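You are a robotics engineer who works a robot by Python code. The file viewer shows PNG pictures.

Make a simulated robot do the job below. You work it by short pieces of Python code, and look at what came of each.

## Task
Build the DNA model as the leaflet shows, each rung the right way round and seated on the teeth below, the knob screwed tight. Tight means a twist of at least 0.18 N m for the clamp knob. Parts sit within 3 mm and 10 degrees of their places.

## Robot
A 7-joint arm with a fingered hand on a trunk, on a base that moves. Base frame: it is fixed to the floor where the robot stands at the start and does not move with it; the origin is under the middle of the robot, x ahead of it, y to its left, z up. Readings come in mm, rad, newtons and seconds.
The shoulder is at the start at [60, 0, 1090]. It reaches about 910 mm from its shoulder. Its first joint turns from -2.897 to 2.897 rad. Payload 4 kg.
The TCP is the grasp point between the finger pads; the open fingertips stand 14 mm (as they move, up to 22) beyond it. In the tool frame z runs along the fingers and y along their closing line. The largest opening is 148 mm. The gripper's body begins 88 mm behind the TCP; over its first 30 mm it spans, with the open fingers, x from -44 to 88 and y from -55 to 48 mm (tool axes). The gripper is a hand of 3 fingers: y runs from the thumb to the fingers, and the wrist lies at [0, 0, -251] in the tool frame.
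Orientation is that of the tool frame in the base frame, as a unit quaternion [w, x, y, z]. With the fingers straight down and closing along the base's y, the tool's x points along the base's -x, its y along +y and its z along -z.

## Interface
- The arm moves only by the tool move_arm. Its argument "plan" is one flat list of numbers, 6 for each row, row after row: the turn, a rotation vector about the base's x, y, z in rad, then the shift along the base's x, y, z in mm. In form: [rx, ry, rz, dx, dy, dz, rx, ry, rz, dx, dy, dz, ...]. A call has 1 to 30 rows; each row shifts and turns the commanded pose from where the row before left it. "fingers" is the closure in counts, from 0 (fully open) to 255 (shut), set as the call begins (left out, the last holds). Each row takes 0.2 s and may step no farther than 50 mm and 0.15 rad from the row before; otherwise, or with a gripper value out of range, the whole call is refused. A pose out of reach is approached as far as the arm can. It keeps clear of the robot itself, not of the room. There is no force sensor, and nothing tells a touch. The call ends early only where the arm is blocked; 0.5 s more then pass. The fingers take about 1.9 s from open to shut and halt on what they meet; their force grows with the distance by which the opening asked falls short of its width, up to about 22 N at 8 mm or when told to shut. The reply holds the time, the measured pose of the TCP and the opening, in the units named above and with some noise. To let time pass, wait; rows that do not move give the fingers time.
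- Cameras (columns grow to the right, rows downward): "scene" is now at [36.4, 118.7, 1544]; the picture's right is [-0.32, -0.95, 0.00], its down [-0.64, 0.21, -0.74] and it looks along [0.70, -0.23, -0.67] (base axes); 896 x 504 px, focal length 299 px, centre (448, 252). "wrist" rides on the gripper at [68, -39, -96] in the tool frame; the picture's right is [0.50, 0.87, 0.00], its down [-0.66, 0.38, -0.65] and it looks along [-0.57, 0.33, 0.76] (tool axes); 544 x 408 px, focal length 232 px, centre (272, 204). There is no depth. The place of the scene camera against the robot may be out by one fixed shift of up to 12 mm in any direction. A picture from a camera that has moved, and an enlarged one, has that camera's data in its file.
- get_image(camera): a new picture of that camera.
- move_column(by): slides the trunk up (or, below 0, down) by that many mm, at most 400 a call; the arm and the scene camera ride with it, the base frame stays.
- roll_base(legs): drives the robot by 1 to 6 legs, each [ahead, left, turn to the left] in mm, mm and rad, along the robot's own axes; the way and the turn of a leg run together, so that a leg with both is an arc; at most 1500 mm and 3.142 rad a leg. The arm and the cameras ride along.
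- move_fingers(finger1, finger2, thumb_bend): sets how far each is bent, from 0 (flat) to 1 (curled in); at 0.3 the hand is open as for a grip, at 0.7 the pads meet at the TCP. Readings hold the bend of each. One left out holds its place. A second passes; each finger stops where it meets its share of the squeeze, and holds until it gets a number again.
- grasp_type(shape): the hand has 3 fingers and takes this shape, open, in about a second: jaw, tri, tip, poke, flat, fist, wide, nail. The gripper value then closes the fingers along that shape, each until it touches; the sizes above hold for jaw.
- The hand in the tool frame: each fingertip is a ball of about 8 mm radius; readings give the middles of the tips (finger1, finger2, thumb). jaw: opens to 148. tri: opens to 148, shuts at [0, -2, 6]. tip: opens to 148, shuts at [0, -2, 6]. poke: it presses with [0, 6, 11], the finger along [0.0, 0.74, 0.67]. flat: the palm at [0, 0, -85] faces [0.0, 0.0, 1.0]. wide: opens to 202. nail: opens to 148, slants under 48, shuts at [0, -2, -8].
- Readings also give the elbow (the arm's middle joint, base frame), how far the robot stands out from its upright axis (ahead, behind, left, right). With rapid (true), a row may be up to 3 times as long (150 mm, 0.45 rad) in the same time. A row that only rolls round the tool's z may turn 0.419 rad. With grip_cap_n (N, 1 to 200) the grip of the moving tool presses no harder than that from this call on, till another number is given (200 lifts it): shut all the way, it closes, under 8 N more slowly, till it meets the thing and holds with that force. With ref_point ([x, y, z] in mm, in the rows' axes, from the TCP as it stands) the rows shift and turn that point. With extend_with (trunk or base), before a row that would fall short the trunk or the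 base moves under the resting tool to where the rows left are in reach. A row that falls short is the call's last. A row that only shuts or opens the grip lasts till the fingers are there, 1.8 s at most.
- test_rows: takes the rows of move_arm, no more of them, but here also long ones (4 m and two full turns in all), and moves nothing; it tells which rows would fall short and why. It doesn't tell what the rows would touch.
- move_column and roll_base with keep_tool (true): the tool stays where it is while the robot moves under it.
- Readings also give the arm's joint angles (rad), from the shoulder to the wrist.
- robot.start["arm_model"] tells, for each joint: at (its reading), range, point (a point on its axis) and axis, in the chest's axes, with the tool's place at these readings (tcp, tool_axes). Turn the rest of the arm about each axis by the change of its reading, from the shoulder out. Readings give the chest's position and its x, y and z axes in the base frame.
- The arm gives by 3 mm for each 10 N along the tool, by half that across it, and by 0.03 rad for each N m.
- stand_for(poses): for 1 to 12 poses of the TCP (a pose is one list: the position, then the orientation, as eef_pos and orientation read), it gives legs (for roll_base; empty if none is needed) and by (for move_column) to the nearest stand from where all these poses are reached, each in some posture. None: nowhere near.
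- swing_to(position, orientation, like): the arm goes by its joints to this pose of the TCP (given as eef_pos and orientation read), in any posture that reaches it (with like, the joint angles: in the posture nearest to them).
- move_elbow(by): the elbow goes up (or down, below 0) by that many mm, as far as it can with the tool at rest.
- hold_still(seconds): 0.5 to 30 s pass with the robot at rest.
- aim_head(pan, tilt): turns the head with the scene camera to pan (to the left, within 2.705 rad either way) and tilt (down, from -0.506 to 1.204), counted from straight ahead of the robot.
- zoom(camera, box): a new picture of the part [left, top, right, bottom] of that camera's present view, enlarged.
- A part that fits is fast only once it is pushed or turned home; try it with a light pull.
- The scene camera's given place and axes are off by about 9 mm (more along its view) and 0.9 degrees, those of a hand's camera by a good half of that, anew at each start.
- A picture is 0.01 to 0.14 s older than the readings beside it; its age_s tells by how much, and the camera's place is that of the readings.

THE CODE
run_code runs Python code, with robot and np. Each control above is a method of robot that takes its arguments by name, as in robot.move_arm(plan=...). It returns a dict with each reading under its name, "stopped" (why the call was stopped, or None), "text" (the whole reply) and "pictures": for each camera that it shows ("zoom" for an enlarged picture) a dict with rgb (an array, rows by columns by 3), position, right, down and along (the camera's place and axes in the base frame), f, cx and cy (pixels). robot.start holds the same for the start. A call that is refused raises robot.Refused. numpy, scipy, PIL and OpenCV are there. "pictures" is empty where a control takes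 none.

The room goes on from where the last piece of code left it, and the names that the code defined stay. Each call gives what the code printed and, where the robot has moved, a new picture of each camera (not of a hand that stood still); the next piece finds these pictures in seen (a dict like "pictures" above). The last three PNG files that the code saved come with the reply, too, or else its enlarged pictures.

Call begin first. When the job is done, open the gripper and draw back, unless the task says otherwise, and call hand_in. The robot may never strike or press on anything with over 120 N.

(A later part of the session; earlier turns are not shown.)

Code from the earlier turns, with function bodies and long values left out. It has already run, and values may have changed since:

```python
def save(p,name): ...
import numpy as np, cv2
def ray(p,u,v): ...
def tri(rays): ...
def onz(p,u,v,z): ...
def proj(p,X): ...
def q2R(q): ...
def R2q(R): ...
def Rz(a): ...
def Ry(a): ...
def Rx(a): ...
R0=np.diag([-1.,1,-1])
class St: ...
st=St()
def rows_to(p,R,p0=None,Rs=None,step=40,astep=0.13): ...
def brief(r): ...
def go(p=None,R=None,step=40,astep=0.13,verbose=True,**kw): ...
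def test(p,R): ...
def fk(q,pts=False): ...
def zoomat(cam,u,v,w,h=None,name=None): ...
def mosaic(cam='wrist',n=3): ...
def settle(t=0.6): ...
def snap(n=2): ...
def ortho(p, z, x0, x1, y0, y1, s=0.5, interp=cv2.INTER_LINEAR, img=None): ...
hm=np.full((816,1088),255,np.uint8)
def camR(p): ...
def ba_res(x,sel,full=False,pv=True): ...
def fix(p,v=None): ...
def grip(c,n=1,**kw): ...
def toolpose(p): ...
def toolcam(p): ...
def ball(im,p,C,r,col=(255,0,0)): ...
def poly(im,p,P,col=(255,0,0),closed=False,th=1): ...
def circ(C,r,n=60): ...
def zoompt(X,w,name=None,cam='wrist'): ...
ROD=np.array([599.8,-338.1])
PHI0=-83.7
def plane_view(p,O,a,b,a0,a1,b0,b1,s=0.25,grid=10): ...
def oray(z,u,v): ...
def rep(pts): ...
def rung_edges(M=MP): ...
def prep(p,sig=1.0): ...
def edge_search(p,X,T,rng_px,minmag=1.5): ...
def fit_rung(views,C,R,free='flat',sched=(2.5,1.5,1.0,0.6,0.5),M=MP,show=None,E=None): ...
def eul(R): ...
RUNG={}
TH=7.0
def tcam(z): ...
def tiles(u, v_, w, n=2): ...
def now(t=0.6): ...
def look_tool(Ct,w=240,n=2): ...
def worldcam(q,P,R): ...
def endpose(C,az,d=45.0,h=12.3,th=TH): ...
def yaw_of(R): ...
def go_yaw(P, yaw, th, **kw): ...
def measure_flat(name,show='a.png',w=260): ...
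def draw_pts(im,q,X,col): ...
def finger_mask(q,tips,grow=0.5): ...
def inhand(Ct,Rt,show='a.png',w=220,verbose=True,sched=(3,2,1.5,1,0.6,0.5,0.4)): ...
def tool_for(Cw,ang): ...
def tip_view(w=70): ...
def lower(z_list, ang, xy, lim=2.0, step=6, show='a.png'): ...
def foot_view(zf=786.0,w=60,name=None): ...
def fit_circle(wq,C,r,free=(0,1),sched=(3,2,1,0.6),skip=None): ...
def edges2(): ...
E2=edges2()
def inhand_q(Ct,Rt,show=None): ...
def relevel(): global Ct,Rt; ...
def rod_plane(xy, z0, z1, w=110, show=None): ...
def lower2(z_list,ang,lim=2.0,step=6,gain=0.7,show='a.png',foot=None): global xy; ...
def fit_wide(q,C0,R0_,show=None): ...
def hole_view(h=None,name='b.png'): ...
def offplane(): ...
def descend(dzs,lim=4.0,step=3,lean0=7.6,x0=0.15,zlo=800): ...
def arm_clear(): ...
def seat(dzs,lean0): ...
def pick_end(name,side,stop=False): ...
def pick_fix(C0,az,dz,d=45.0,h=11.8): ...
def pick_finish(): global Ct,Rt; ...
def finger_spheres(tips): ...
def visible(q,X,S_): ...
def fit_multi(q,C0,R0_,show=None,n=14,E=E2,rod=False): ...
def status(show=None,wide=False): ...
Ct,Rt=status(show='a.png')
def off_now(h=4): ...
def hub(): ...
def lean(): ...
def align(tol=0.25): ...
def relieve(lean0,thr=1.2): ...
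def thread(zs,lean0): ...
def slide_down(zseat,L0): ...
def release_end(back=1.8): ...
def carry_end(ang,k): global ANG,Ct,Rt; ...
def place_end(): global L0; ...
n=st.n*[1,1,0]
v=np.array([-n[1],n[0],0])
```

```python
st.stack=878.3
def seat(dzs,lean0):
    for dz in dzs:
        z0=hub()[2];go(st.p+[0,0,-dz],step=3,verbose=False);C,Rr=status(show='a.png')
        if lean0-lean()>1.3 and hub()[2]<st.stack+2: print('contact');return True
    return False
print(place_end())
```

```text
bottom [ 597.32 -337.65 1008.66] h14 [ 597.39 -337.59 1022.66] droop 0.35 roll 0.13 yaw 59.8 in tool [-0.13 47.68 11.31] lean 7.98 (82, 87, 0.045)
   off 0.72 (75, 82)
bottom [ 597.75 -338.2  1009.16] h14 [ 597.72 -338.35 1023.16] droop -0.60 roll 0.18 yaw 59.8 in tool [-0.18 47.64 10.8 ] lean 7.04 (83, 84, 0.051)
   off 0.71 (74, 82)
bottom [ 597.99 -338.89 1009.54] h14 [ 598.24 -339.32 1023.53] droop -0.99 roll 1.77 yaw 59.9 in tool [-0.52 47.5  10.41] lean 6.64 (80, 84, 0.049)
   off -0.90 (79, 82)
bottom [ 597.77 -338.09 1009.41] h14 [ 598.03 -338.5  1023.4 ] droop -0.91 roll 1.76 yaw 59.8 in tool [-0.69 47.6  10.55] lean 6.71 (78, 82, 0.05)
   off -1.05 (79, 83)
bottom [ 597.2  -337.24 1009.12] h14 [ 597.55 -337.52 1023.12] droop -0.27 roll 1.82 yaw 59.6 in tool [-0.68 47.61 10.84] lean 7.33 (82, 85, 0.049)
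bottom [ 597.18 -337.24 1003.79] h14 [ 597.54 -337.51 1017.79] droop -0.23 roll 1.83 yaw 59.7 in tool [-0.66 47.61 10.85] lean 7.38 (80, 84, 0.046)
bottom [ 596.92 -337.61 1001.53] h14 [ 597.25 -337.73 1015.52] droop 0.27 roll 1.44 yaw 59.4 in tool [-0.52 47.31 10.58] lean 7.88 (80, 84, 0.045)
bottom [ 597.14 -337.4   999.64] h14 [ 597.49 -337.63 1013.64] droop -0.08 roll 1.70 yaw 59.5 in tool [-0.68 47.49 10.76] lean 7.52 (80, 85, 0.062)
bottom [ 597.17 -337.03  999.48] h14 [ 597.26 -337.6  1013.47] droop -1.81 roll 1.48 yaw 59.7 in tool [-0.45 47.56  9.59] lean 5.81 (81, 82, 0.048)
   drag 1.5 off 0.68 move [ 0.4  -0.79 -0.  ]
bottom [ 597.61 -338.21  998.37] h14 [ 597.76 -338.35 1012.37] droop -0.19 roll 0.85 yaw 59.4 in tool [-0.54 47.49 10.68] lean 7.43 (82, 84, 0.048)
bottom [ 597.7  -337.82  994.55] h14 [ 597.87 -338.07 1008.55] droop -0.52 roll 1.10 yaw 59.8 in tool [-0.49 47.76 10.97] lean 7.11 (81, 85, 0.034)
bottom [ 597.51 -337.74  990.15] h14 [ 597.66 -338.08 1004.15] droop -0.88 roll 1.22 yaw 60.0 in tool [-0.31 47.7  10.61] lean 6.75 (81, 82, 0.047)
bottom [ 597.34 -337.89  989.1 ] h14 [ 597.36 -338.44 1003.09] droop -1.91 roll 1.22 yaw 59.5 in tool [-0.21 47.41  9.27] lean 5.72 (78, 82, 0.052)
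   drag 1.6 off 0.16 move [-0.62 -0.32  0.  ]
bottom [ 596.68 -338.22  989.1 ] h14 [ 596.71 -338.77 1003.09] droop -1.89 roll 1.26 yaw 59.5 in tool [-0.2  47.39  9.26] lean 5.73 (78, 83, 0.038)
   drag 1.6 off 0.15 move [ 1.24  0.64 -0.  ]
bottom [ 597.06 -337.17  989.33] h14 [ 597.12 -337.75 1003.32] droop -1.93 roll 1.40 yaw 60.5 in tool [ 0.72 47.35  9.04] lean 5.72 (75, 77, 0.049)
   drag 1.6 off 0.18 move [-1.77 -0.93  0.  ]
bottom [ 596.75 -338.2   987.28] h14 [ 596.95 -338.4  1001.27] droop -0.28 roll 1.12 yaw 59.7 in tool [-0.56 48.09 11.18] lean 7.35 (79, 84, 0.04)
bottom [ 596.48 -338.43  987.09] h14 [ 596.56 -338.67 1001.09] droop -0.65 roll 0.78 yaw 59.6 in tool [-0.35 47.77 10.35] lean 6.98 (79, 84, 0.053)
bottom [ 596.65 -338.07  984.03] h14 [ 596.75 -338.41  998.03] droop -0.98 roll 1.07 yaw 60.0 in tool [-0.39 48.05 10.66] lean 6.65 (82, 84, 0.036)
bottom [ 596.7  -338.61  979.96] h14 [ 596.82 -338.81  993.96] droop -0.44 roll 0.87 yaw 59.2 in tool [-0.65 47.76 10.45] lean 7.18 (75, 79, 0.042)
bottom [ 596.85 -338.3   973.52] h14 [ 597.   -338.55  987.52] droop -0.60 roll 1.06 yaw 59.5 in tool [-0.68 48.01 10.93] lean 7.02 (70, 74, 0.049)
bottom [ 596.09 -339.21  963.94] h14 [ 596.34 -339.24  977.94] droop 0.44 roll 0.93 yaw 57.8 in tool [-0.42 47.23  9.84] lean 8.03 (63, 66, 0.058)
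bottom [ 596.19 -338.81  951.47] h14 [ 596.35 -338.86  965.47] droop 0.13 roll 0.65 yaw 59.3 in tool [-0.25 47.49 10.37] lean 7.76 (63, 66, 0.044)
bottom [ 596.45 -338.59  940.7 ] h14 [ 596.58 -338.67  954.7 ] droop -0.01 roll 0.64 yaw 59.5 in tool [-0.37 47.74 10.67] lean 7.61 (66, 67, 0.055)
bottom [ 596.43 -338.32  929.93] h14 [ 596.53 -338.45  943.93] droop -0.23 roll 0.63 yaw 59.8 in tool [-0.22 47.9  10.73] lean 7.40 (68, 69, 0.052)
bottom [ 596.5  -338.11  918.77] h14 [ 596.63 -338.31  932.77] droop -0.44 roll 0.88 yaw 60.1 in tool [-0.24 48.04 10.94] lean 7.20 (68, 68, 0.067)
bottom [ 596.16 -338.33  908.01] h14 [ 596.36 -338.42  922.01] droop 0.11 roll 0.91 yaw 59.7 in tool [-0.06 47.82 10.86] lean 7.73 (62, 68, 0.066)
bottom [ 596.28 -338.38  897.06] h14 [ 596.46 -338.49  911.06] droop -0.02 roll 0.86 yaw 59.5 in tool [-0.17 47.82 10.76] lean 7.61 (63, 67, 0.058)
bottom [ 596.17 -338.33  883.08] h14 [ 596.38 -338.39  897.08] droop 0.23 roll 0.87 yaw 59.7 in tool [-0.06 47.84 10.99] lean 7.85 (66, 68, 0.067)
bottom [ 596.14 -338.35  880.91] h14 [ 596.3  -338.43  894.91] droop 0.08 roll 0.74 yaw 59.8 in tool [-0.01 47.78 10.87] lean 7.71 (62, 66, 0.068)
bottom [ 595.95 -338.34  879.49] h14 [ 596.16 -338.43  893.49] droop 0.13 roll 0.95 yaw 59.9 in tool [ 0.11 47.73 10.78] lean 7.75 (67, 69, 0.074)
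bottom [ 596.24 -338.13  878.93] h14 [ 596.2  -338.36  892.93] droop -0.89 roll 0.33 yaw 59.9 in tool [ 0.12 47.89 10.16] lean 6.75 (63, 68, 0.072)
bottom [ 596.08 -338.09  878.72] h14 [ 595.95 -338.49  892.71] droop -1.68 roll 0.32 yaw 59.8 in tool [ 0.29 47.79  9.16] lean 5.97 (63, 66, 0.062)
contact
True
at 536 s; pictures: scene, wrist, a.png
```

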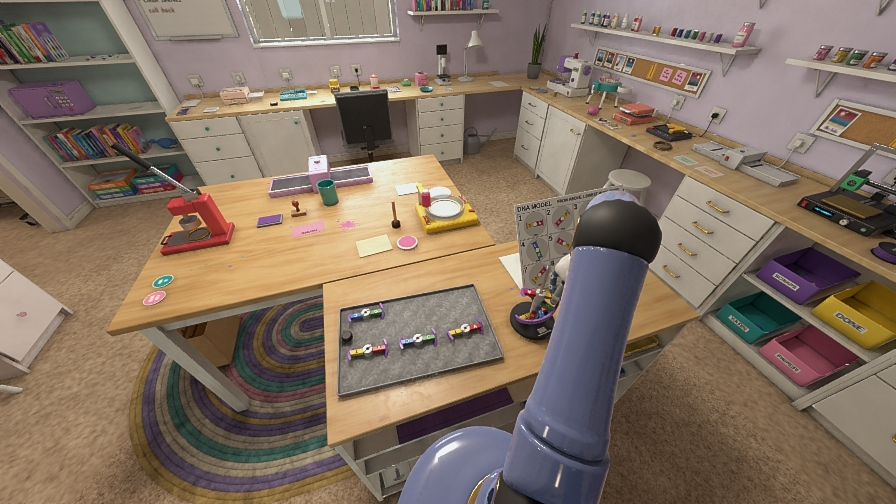

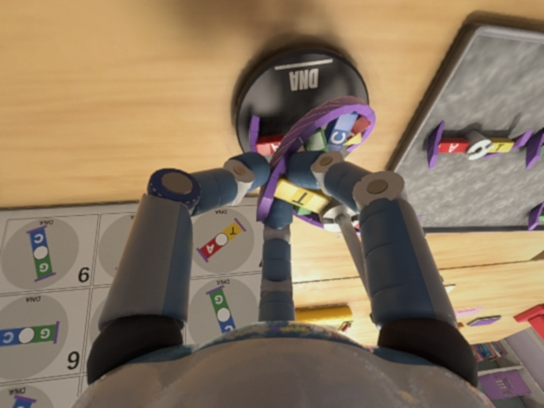

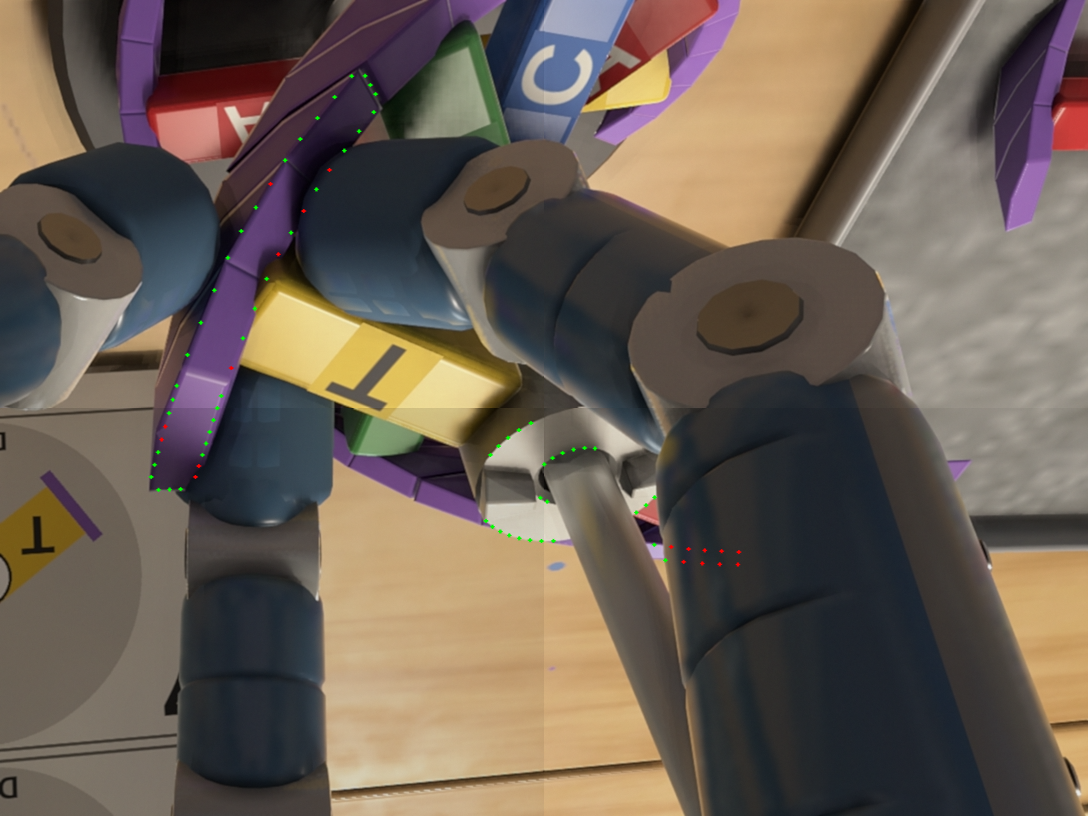

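```python
release_end();st.rod_up=0
go([580,-150,1050],Rz(yaw_of(st.R))@Rx(TH)@R0,verbose=False)
g=RUNG['FL'];P,R=endpose(g['C'],g['ang']);print(test(P,R)[:200])
pick_end('FL','right')
z=zoompt(np.r_[ROD,850],110,name='b.png',cam='scene')
```

```text
bottom [ 596.23 -337.71  879.46] h14 [ 596.31 -337.68  893.46] droop 0.28 roll 0.21 yaw 60.3 in tool [ 0.36 48.52 10.32] lean 7.92 (78, 80, 0.053)
every row is in reach
fingertips at the last pose, as now bent (base frame): [[760.0, 113.0, 773.0], [800.0, 109.0, 773.0], [777.0, 77.0, 769.0]]
rung at [778.62 143.94 766.44] az 264.8 tilt [0.18 0.22] (87, 89, 0.048) off [-2.04  0.18  3.78] elbow [499.8, 4.4, 1199.4]
at 548 s; pictures: scene, wrist, a.png, b.png
```

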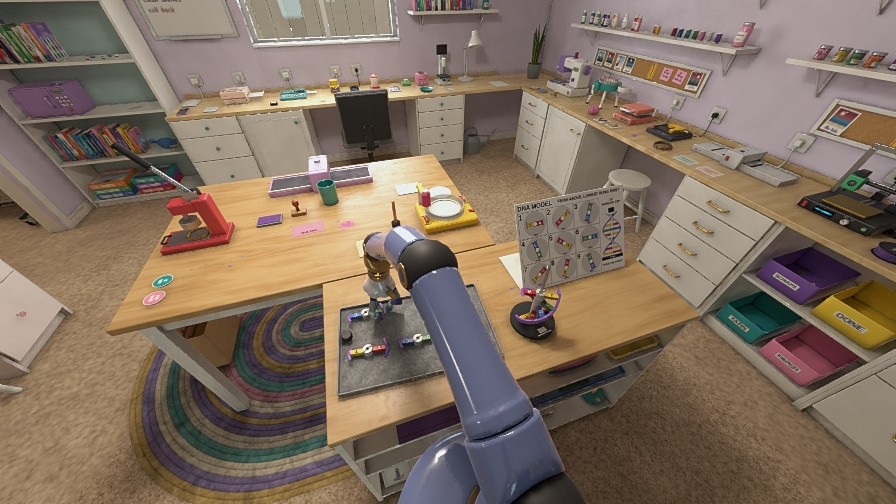

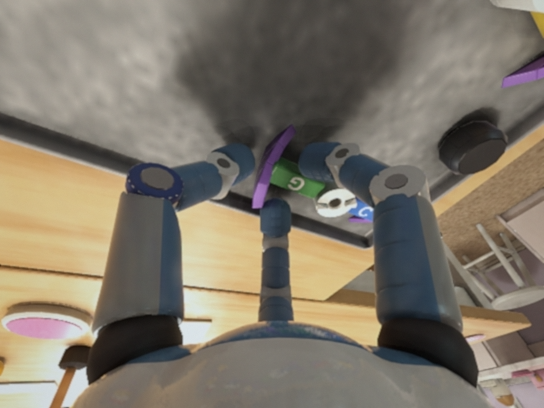

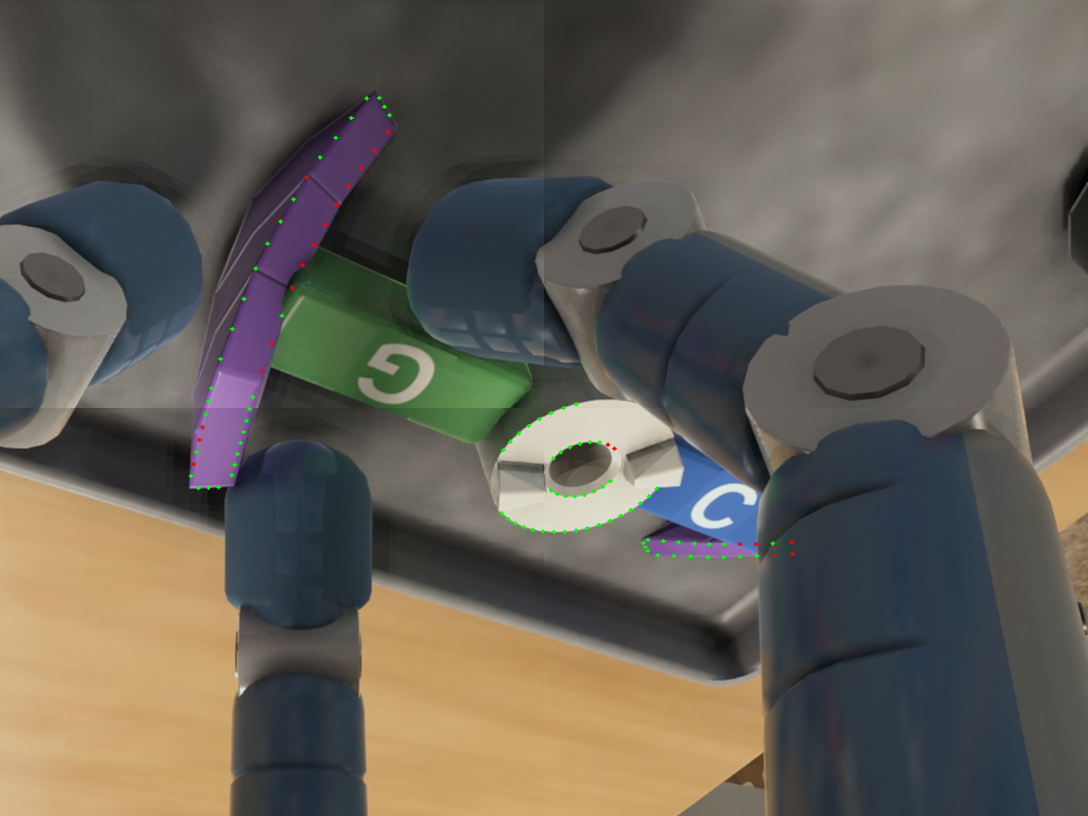

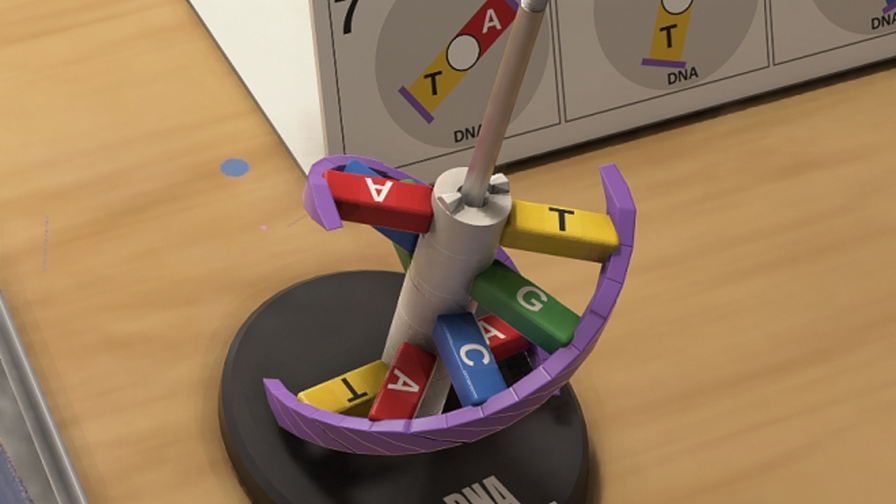

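```python
def pick_finish():
    global Ct,Rt
    HH=13.3
    P,R=endpose(st.C,st.az,45,HH);go(P+[0,0,11],R,verbose=False)
    P,R=pick_fix(st.C,st.az,11,h=HH)
    go(P+[0,0,3],R,step=5,verbose=False);P,R=pick_fix(st.C,st.az,3,h=HH)
    go(P,R,step=3,verbose=False);P,R=pick_fix(st.C,st.az,0,h=HH)
    if np.linalg.norm((P-st.p)[:2])>0.8: go(np.r_[P[:2],st.p[2]],R,verbose=False);pick_fix(st.C,st.az,0,h=HH)
    Ct,Rt=st.track
    r=grip(255,grip_cap_n=9);print('opening',r['opening']);status()
    go(st.p+[0,0,30],step=8,verbose=False);Ct,Rt=status(show='a.png')
pick_finish()
carry_end(PHI0,6)
```

```text
rung at [778.34 143.39 767.11] az 264.7 tilt [0.11 0.24] (87, 88, 0.046) off [-0.34 -0.54  0.66] elbow [495.6, 7.1, 1203.1]
rung at [778.32 143.61 766.8 ] az 264.7 tilt [0.14 0.17] (96, 96, 0.045) off [-0.06  0.22 -0.31] elbow [498.8, 6.1, 1198.7]
rung at [778.07 143.64 765.78] az 264.6 tilt [0.13 0.2 ] (93, 93, 0.041) off [-0.29  0.04 -1.02] elbow [502.4, 2.8, 1197.6]
opening 13.7
bottom [777.99 145.03 766.61] h14 [777.92 145.14 780.61] droop 0.42 roll -0.34 yaw 83.3 in tool [ 0.54 46.21 11.16] lean 7.41 (78, 81, 0.049)
bottom [777.88 145.79 795.78] h14 [777.81 145.92 809.78] droop 0.53 roll -0.37 yaw 84.3 in tool [ 0.73 46.87 12.08] lean 7.51 (80, 81, 0.056)
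elbow [348.0, -59.1, 1384.7] j [0.035, 0.435, -0.635, 1.599, 0.175, 1.1, 0.766]
bottom [ 598.79 -338.24 1035.13] h14 [ 598.68 -338.13 1049.13] droop -0.50 roll 0.40 yaw -84.0 in tool [ 0.83 46.98 10.76] lean 7.01 (71, 72, 0.045)
bottom [ 598.63 -338.24 1008.79] h14 [ 598.63 -338.24 1022.79] droop 0.01 roll -0.02 yaw -83.7 in tool [ 0.86 47.02 10.77] lean 7.02 (74, 74, 0.044)
off 0.7049673596540681 (72, 77) foot [ 598.075 -336.822  902.   ] (30, 39) along view 1.0133313128249763
at 566 s; pictures: scene, wrist, a.png, b.png
```

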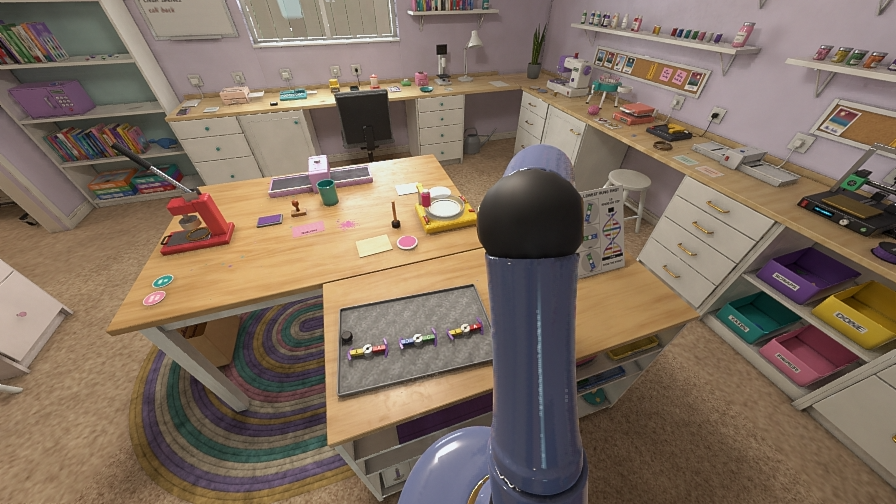

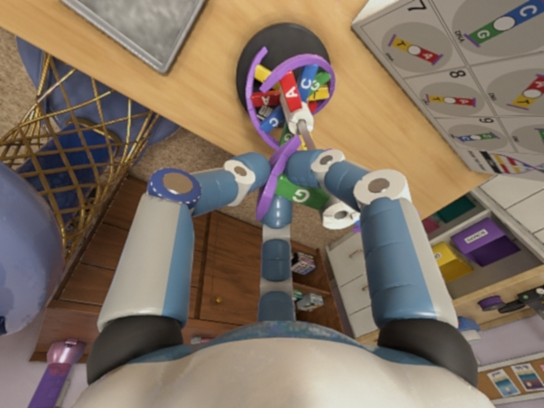

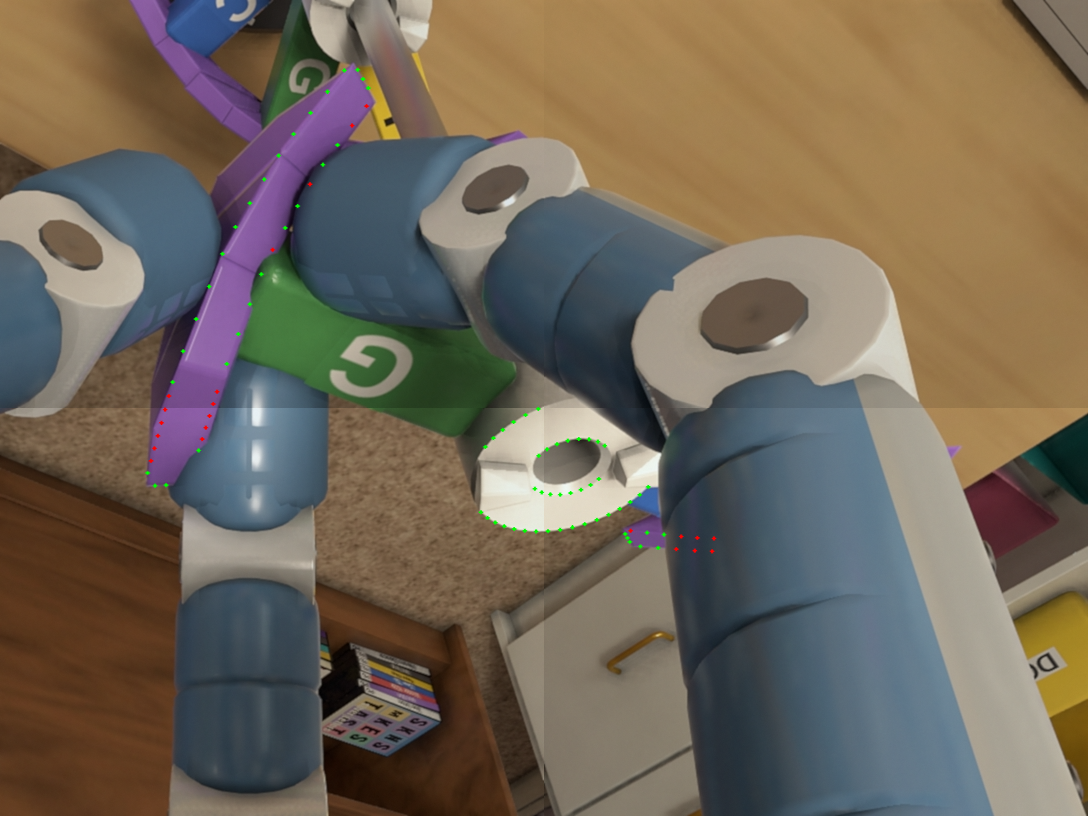

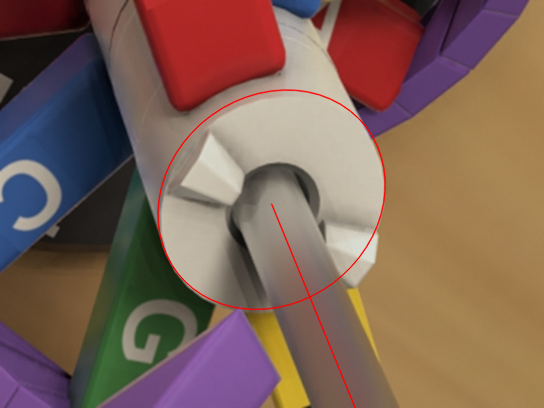

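```python
st.stack=901.0
print(place_end())
```

```text
bottom [ 598.48 -337.46 1008.45] h14 [ 598.55 -337.54 1022.45] droop 0.36 roll -0.24 yaw -83.4 in tool [ 1.1  47.17 11.14] lean 7.37 (70, 72, 0.038)
   off 0.73 (73, 75)
bottom [ 597.84 -337.15 1008.43] h14 [ 597.9  -337.23 1022.43] droop 0.35 roll -0.23 yaw -83.3 in tool [ 1.1  47.19 11.15] lean 7.36 (71, 72, 0.04)
   off -0.19 (73, 76)
bottom [ 597.3  -337.33 1003.87] h14 [ 597.4  -337.35 1017.87] droop 0.14 roll -0.42 yaw -84.0 in tool [ 0.59 47.26 11.09] lean 7.15 (74, 75, 0.051)
bottom [ 596.48 -338.92 1000.05] h14 [ 596.61 -338.9  1014.05] droop -0.02 roll -0.54 yaw -84.0 in tool [-0.39 48.53 12.51] lean 6.99 (73, 75, 0.053)
bottom [ 597.3  -337.32  999.56] h14 [ 597.41 -337.34 1013.56] droop 0.16 roll -0.44 yaw -84.0 in tool [ 0.6  47.25 11.08] lean 7.17 (72, 72, 0.045)
bottom [ 597.4  -337.32  994.81] h14 [ 597.5  -337.34 1008.81] droop 0.14 roll -0.42 yaw -83.9 in tool [ 0.69 47.26 11.07] lean 7.16 (72, 73, 0.049)
bottom [ 597.82 -337.39  989.18] h14 [ 597.68 -337.61 1003.18] droop 0.86 roll 0.64 yaw -83.5 in tool [ 0.84 47.48 11.72] lean 7.85 (70, 73, 0.041)
bottom [ 596.95 -339.63  986.15] h14 [ 596.99 -339.6  1000.15] droop -0.11 roll -0.17 yaw -83.0 in tool [-0.09 49.15 13.58] lean 6.90 (71, 74, 0.044)
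bottom [ 596.98 -339.44  984.51] h14 [ 597.03 -339.43  998.51] droop -0.01 roll -0.18 yaw -83.1 in tool [-0.04 49.02 13.35] lean 7.00 (70, 71, 0.049)
bottom [ 596.7  -339.63  979.56] h14 [ 596.74 -339.65  993.56] droop 0.11 roll -0.15 yaw -83.4 in tool [-0.34 49.17 13.61] lean 7.11 (66, 68, 0.041)
bottom [ 596.69 -339.26  973.73] h14 [ 596.67 -339.4   987.73] droop 0.59 roll 0.12 yaw -83.6 in tool [-0.38 48.93 13.42] lean 7.59 (63, 63, 0.075)
bottom [ 596.4  -340.12  962.74] h14 [ 596.58 -339.88  976.73] droop -0.89 roll -0.84 yaw -83.5 in tool [-0.53 49.41 13.3 ] lean 6.13 (58, 59, 0.052)
   drag 1.2 off -2.30 move [ 0.81 -0.39 -0.  ]
bottom [ 597.1  -340.32  962.57] h14 [ 597.23 -340.17  976.57] droop -0.54 roll -0.61 yaw -83.7 in tool [-0.68 49.28 13.45] lean 6.48 (56, 58, 0.047)
bottom [ 598.73 -337.83  953.12] h14 [ 598.55 -338.01  967.12] droop 0.65 roll 0.82 yaw -83.4 in tool [ 0.89 47.5  11.66] lean 7.65 (55, 57, 0.036)
bottom [ 598.43 -337.77  941.36] h14 [ 598.39 -337.73  955.36] droop -0.18 roll 0.14 yaw -83.8 in tool [ 0.76 47.3  10.83] lean 6.82 (56, 58, 0.037)
bottom [ 598.63 -337.8   929.27] h14 [ 598.56 -337.84  943.27] droop 0.12 roll 0.30 yaw -83.5 in tool [ 0.92 47.4  11.13] lean 7.12 (57, 59, 0.051)
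bottom [ 598.63 -337.02  919.24] h14 [ 598.35 -337.13  933.23] droop 0.32 roll 1.20 yaw -84.5 in tool [ 0.8  46.75 10.38] lean 7.29 (57, 59, 0.048)
bottom [ 598.52 -337.59  905.42] h14 [ 598.21 -337.68  919.42] droop 0.23 roll 1.32 yaw -83.8 in tool [ 0.59 47.21 11.02] lean 7.22 (54, 55, 0.033)
bottom [ 598.48 -337.59  903.32] h14 [ 598.24 -337.71  917.32] droop 0.38 roll 1.04 yaw -83.8 in tool [ 0.62 47.22 11.2 ] lean 7.37 (57, 59, 0.036)
bottom [ 598.54 -337.61  901.65] h14 [ 598.38 -337.76  915.65] droop 0.55 roll 0.74 yaw -83.8 in tool [ 0.75 47.26 11.38] lean 7.55 (58, 60, 0.041)
bottom [ 598.69 -337.81  900.78] h14 [ 598.54 -337.83  914.78] droop 0.02 roll 0.62 yaw -83.5 in tool [ 0.9  47.39 11.06] lean 7.02 (58, 59, 0.052)
bottom [ 598.5 -338.4  900.6] h14 [ 598.32 -337.99  914.59] droop -1.73 roll 0.52 yaw -83.2 in tool [ 0.66 47.65 10.07] lean 5.28 (56, 59, 0.051)
contact
True
at 594 s; pictures: scene, wrist, a.png
```

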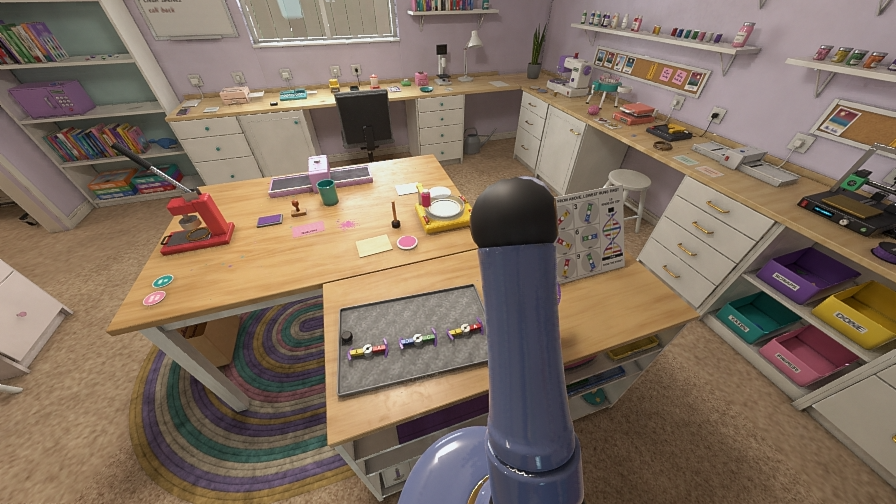

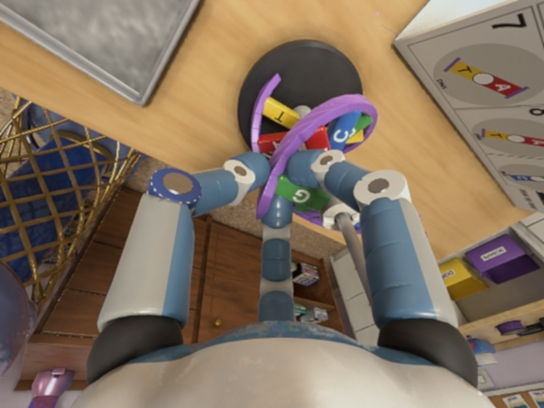

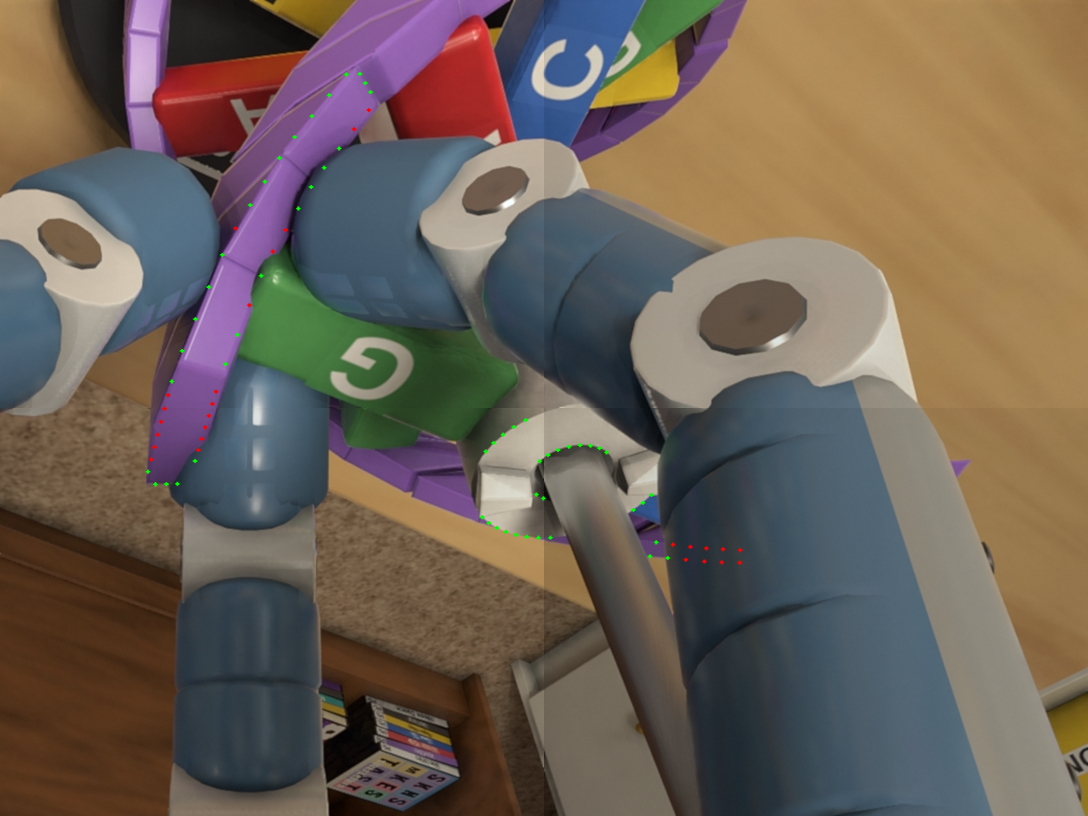

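```python
release_end();st.rod_up=0
go([580,-150,1050],Rz(yaw_of(st.R))@Rx(TH)@R0,verbose=False)
def midpose(C,ang,h=13.8):
    R=Rz(ang)@R0;return np.array(C)+R[:,1]*2.7+[0,0,h+6],R
def mid_fix(C0,ang):
    now();q=look_tool(st.R.T@(C0+[0,0,11]-st.p),280);q['mask']=finger_mask(q,st.tips,grow=-0.5);wq=worldcam(q,st.p,st.R)
    C,Rr,qual=fit_rung([wq],C0,Rz(ang),'flat',sched=(3.5,2.5,1.5,1,0.6),E=E2)
    C,Rr,qual=fit_rung([wq],C,Rr,'flatz',sched=(1.5,1,0.6,0.5),E=E2,show='a.png')
    print('rung at',C.round(2),eul(Rr)[0].round(1),qual);return C,eul(Rr)[0]
def mid_hover(name):
    g=RUNG[name];P,R=midpose(g['C']+[0,0,3],g['ang'])
    go_yaw(np.r_[P[:2],900],g['ang'],0,fingers=172,verbose=False)
    go(P+[0,0,40],R,verbose=False);go(P+[0,0,14],R,step=10,verbose=False)
    return mid_fix(g['C']+[0,0,3],g['ang'])
C,a=mid_hover('M')
z=zoompt(np.r_[ROD,860],120,name='b.png',cam='scene')
```

```text
bottom [ 596.09 -339.57  899.74] h14 [ 596.7  -339.28  913.73] droop -0.94 roll -2.58 yaw -84.7 in tool [-1.1  48.4  12.85] lean 6.15 (70, 74, 0.06)
rung at [640.45  15.16 764.71] -97.0 (103, 124, 0.09)
at 606 s; pictures: scene, wrist, a.png, b.png
```

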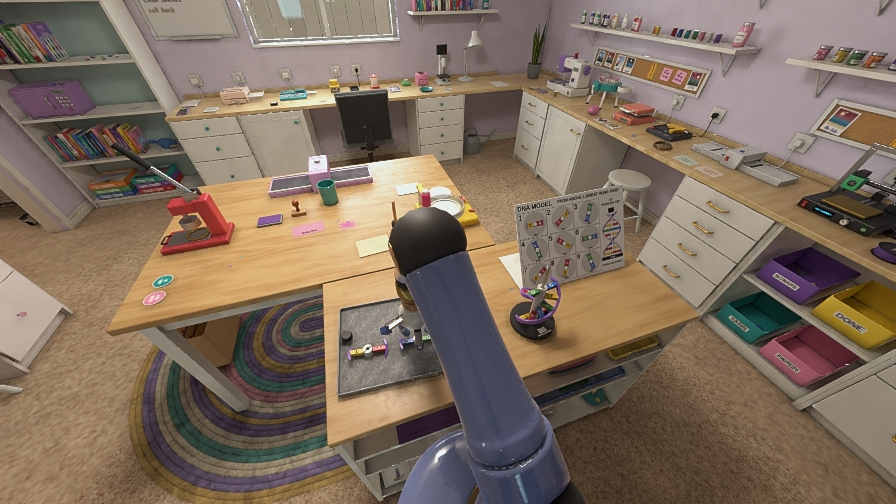

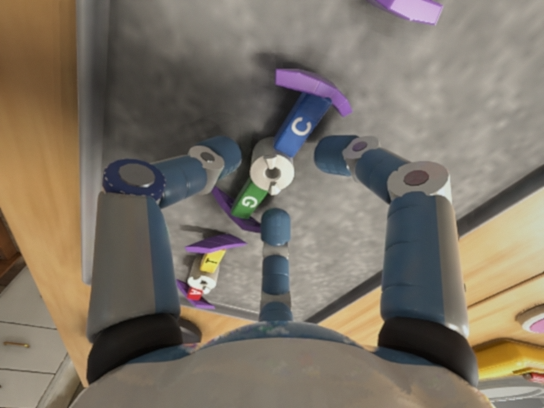

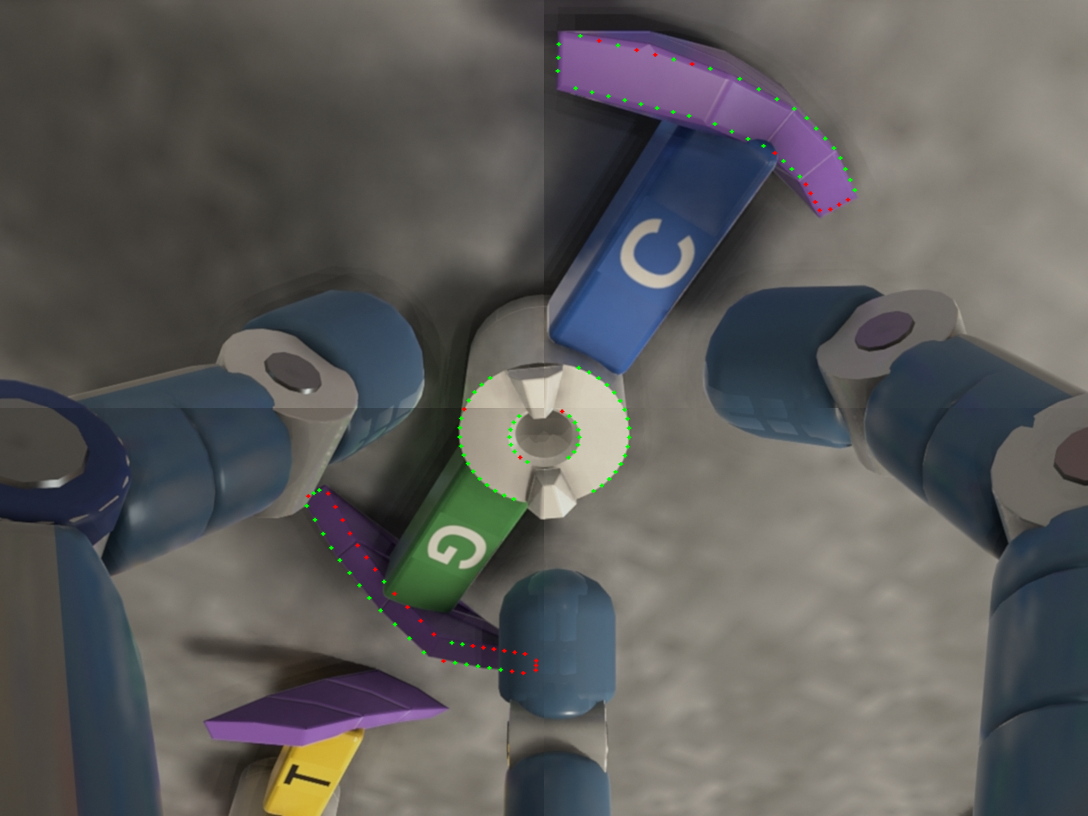

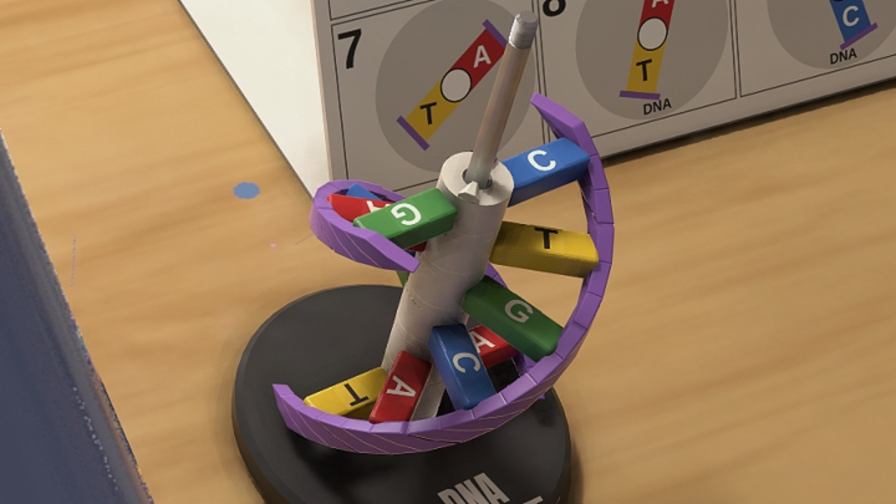

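```python
def mid_move(name,C,a,to):
    P,R=midpose(C,a);go(P+[0,0,4],R,step=5,verbose=False);C,a=mid_fix(C,a)
    P,R=midpose(C,a);go(P,R,step=4,verbose=False)
    r=grip(255,grip_cap_n=6);print('opening',r['opening'])
    go(P+[0,0,40],step=10,verbose=False);mid_fix(C+[0,0,40],a)
    d=np.r_[np.array(to)-C[:2],0]
    go(P+d+[0,0,40],verbose=False);go(P+d+[0,0,5],step=10,verbose=False);go(P+d+[0,0,0.3],step=2,verbose=False)
    grip(172);go(st.p+[0,0,14],step=7,verbose=False)
    C2,a2=mid_fix(C+d,a);RUNG[name]['C']=np.r_[C2[:2],763.5];RUNG[name]['ang']=a2
    go(st.p+[0,0,50],verbose=False)
mid_move('M',C,a,(725,-70))
C,a=mid_hover('ML')
```

```text
rung at [639.89  14.78 764.28] -96.9 (110, 130, 0.106)
opening 28.0
rung at [636.43  13.33 804.52] -92.0 (43, 66, 0.204)
rung at [723.38 -71.27 765.32] -95.9 (53, 79, 0.142)
rung at [650.36 155.88 765.21] -98.0 (106, 129, 0.091)
at 623 s; pictures: scene, wrist, a.png
```

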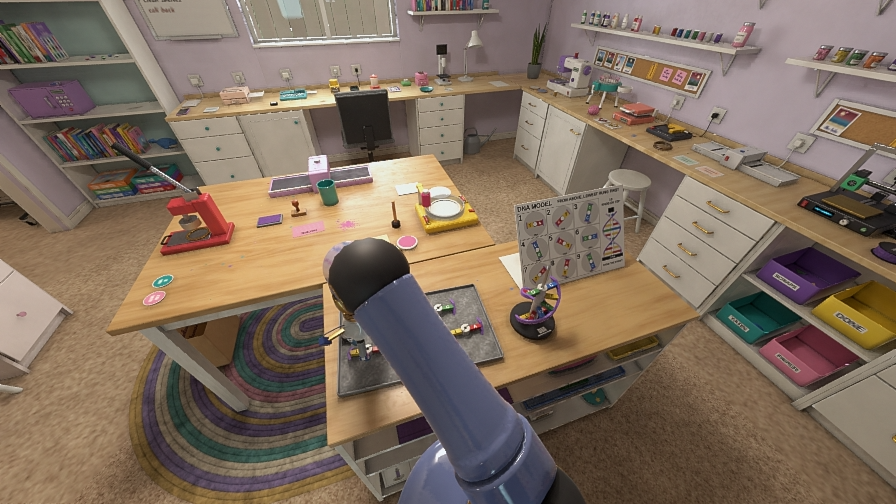

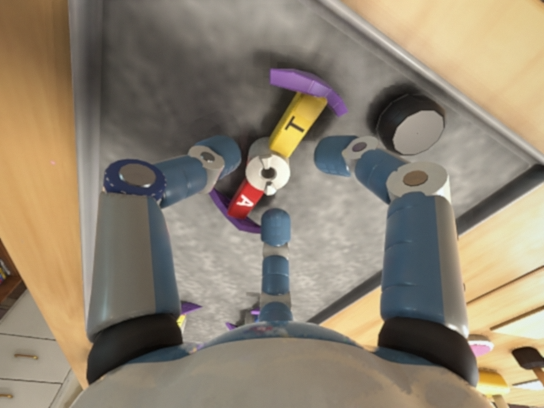

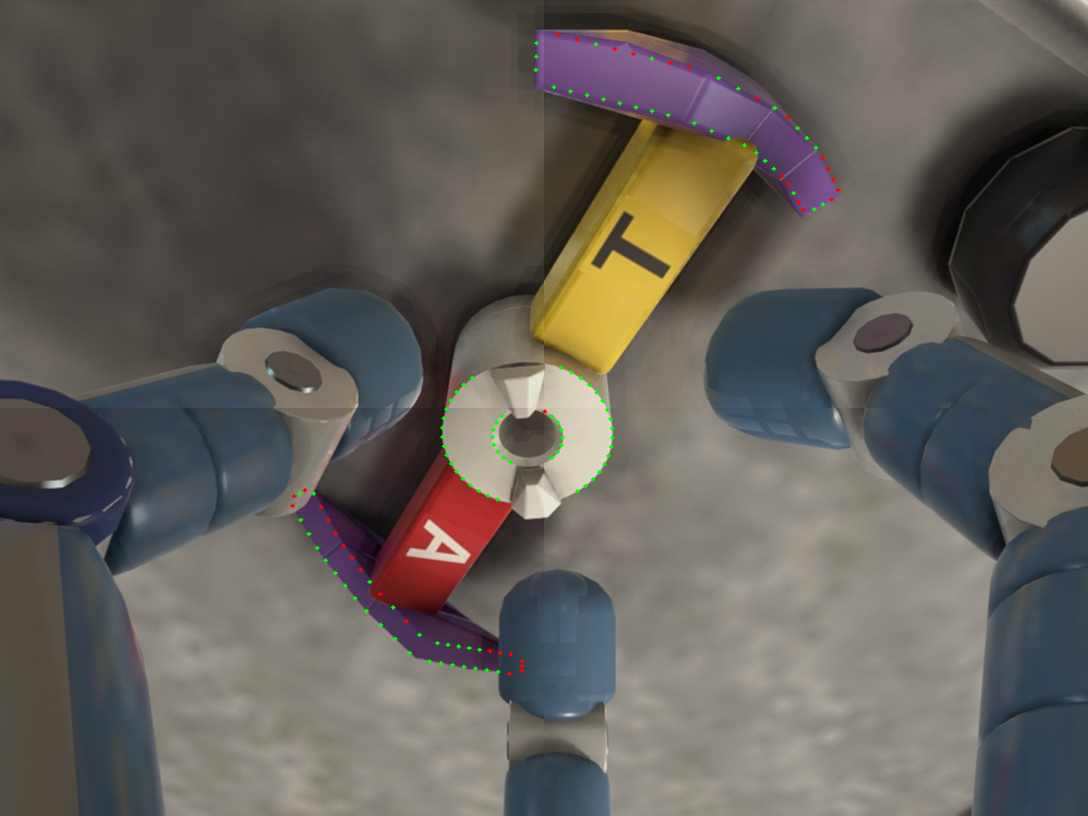

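```python
z=zoompt(np.array([700,-80,770.]),100,name='b.png',cam='scene')
z=zoomat('wrist',412,125,110,name='c.png');KV=[worldcam(tcam(z),st.p.copy(),st.R.copy())]
```

```text
at 623 s; pictures: b.png, c.png
```

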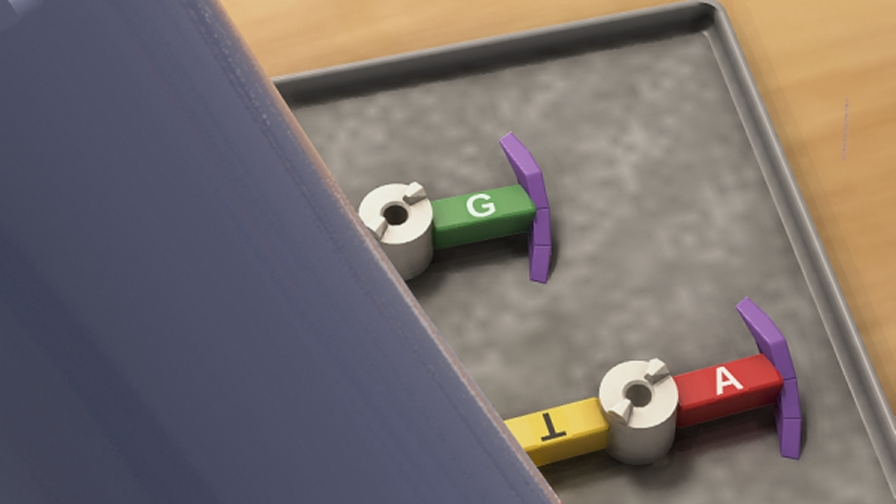

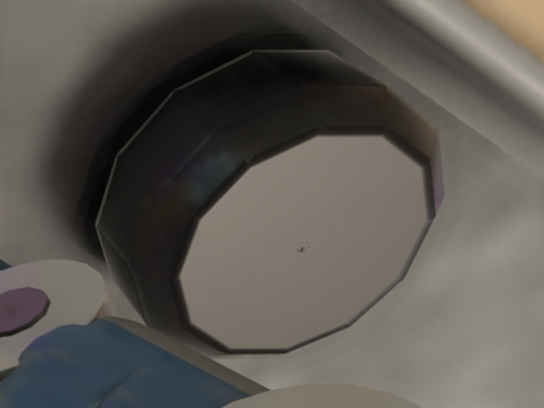

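```python
mid_move('ML',C,a,(640,65))
go([670,-20,900],Rz(-60)@R0,fingers=0,verbose=False)
p=snap(2);wq=worldcam(tcam(p),st.p,st.R);wq['mask']=cv2.erode(hm,np.ones((5,5)))
save({'rgb':ortho(wq,786,490,800,-230,270,s=0.5)},'a.png')
```

```text
rung at [650.5  155.45 763.99] -98.0 (109, 128, 0.109)
opening 26.2
rung at [648.04 158.81 803.62] -104.1 (49, 74, 0.145)
rung at [639.33  66.75 764.63] -102.6 (97, 119, 0.139)
at 637 s; pictures: scene, wrist, a.png
```

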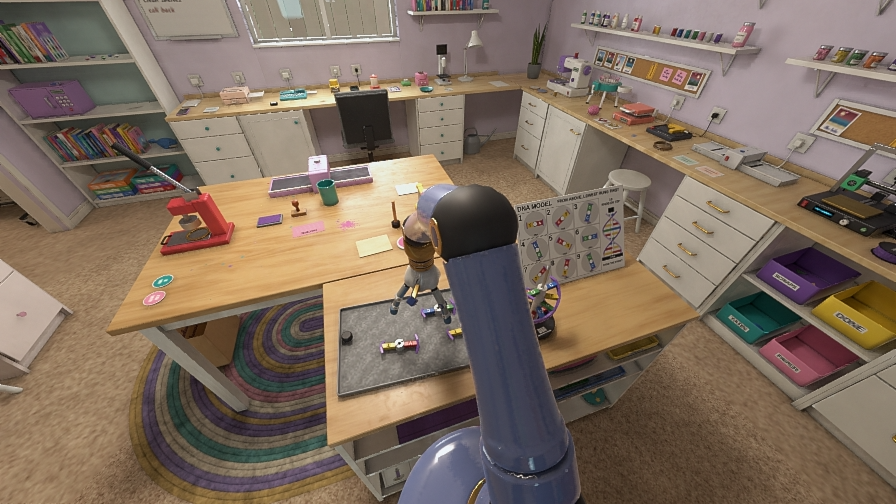

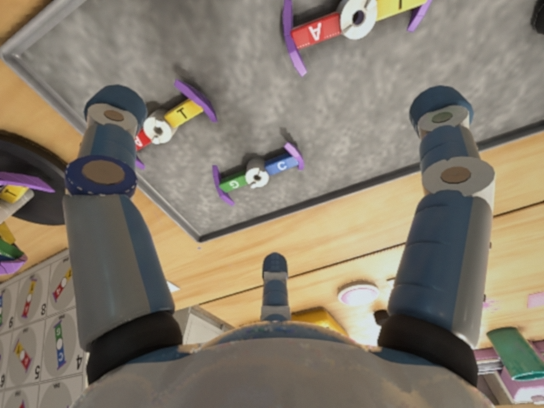

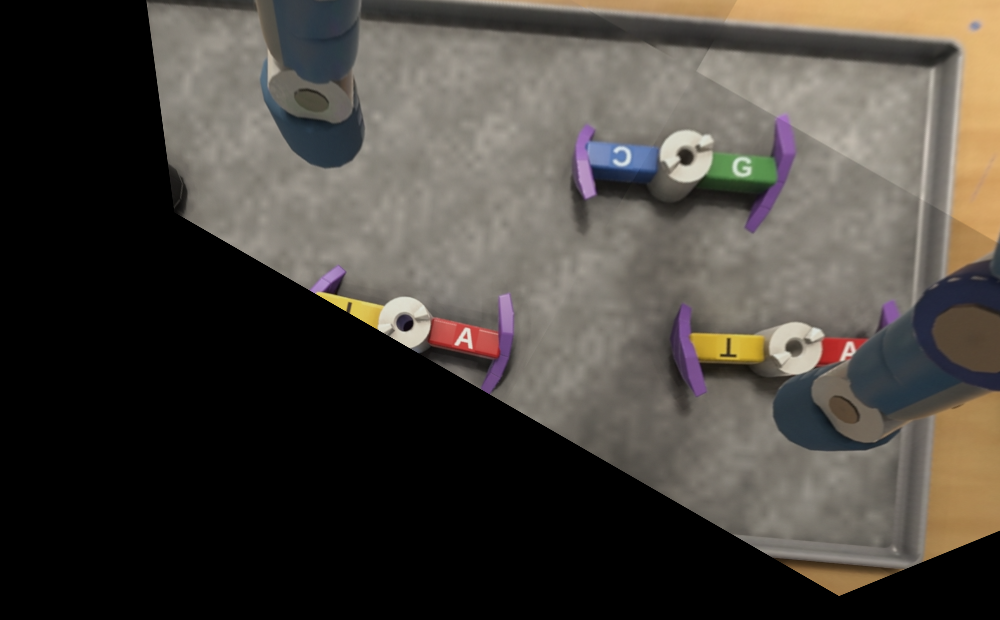

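```python
C,Rr,ql=fit_rung([wq],[722,-73,764],Rz(-95.5),'flat',sched=(3.5,2.5,1.5,1,0.6),E=E2);print(C,eul(Rr),ql)
RUNG['M']['C']=np.r_[C[:2],764];RUNG['M']['ang']=eul(Rr)[0];RUNG['R3']['C'][2]=764
pick_end('R3','left')
assert np.linalg.norm(st.C[:2]-RUNG['R3']['C'][:2])<4
pick_finish()
carry_end(PHI0+36,7)
```

```text
[721.819 -73.16  764.   ] [-95.231   0.      0.   ] (74, 133, 0.21)
rung at [ 625.91 -126.96  764.8 ] az 87.6 tilt [-0.05 -0.62] (81, 85, 0.05) off [-2.26  0.98  0.3 ] elbow [447.1, 36.1, 1292.6]
rung at [ 625.38 -126.64  764.83] az 87.5 tilt [-0.05 -0.57] (79, 83, 0.05) off [-0.44  0.32  0.04] elbow [447.1, 36.1, 1292.6]
rung at [ 625.55 -126.98  765.23] az 87.3 tilt [-0.16 -0.5 ] (88, 89, 0.054) off [ 0.26 -0.35  0.39] elbow [447.7, 39.2, 1288.2]
rung at [ 626.34 -126.47  764.8 ] az 87.7 tilt [-0.15 -0.48] (87, 87, 0.05) off [ 0.49  0.53 -0.42] elbow [448.7, 36.1, 1285.7]
opening 14.6
bottom [ 626.46 -127.81  764.92] h14 [ 626.76 -127.9   778.91] droop 0.31 roll -1.24 yaw -92.1 in tool [ 1.26 45.56 11.2 ] lean 7.28 (72, 76, 0.045)
bottom [ 626.71 -127.56  795.17] h14 [ 627.05 -127.68  809.17] droop 0.43 roll -1.44 yaw -92.1 in tool [ 1.54 45.37 10.93] lean 7.39 (69, 70, 0.037)
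elbow [323.2, -62.2, 1394.1] j [0.063, 0.358, -0.695, 1.714, 0.278, 1.026, 0.007]
bottom [ 599.34 -338.94 1033.47] h14 [ 598.97 -339.59 1047.45] droop 0.95 roll 2.92 yaw -48.1 in tool [ 0.88 46.6  11.42] lean 8.34 (74, 78, 0.064)
bottom [ 598.33 -338.86 1008.46] h14 [ 598.45 -338.84 1022.46] droop 0.27 roll -0.42 yaw -48.3 in tool [ 0.34 46.92 11.82] lean 8.61 (68, 70, 0.05)
off 0.6002294845779571 (54, 75) foot [ 596.745 -336.818  924.4  ] (31, 35) along view 2.244775244052877
at 657 s; pictures: scene, wrist, a.png, b.png
```

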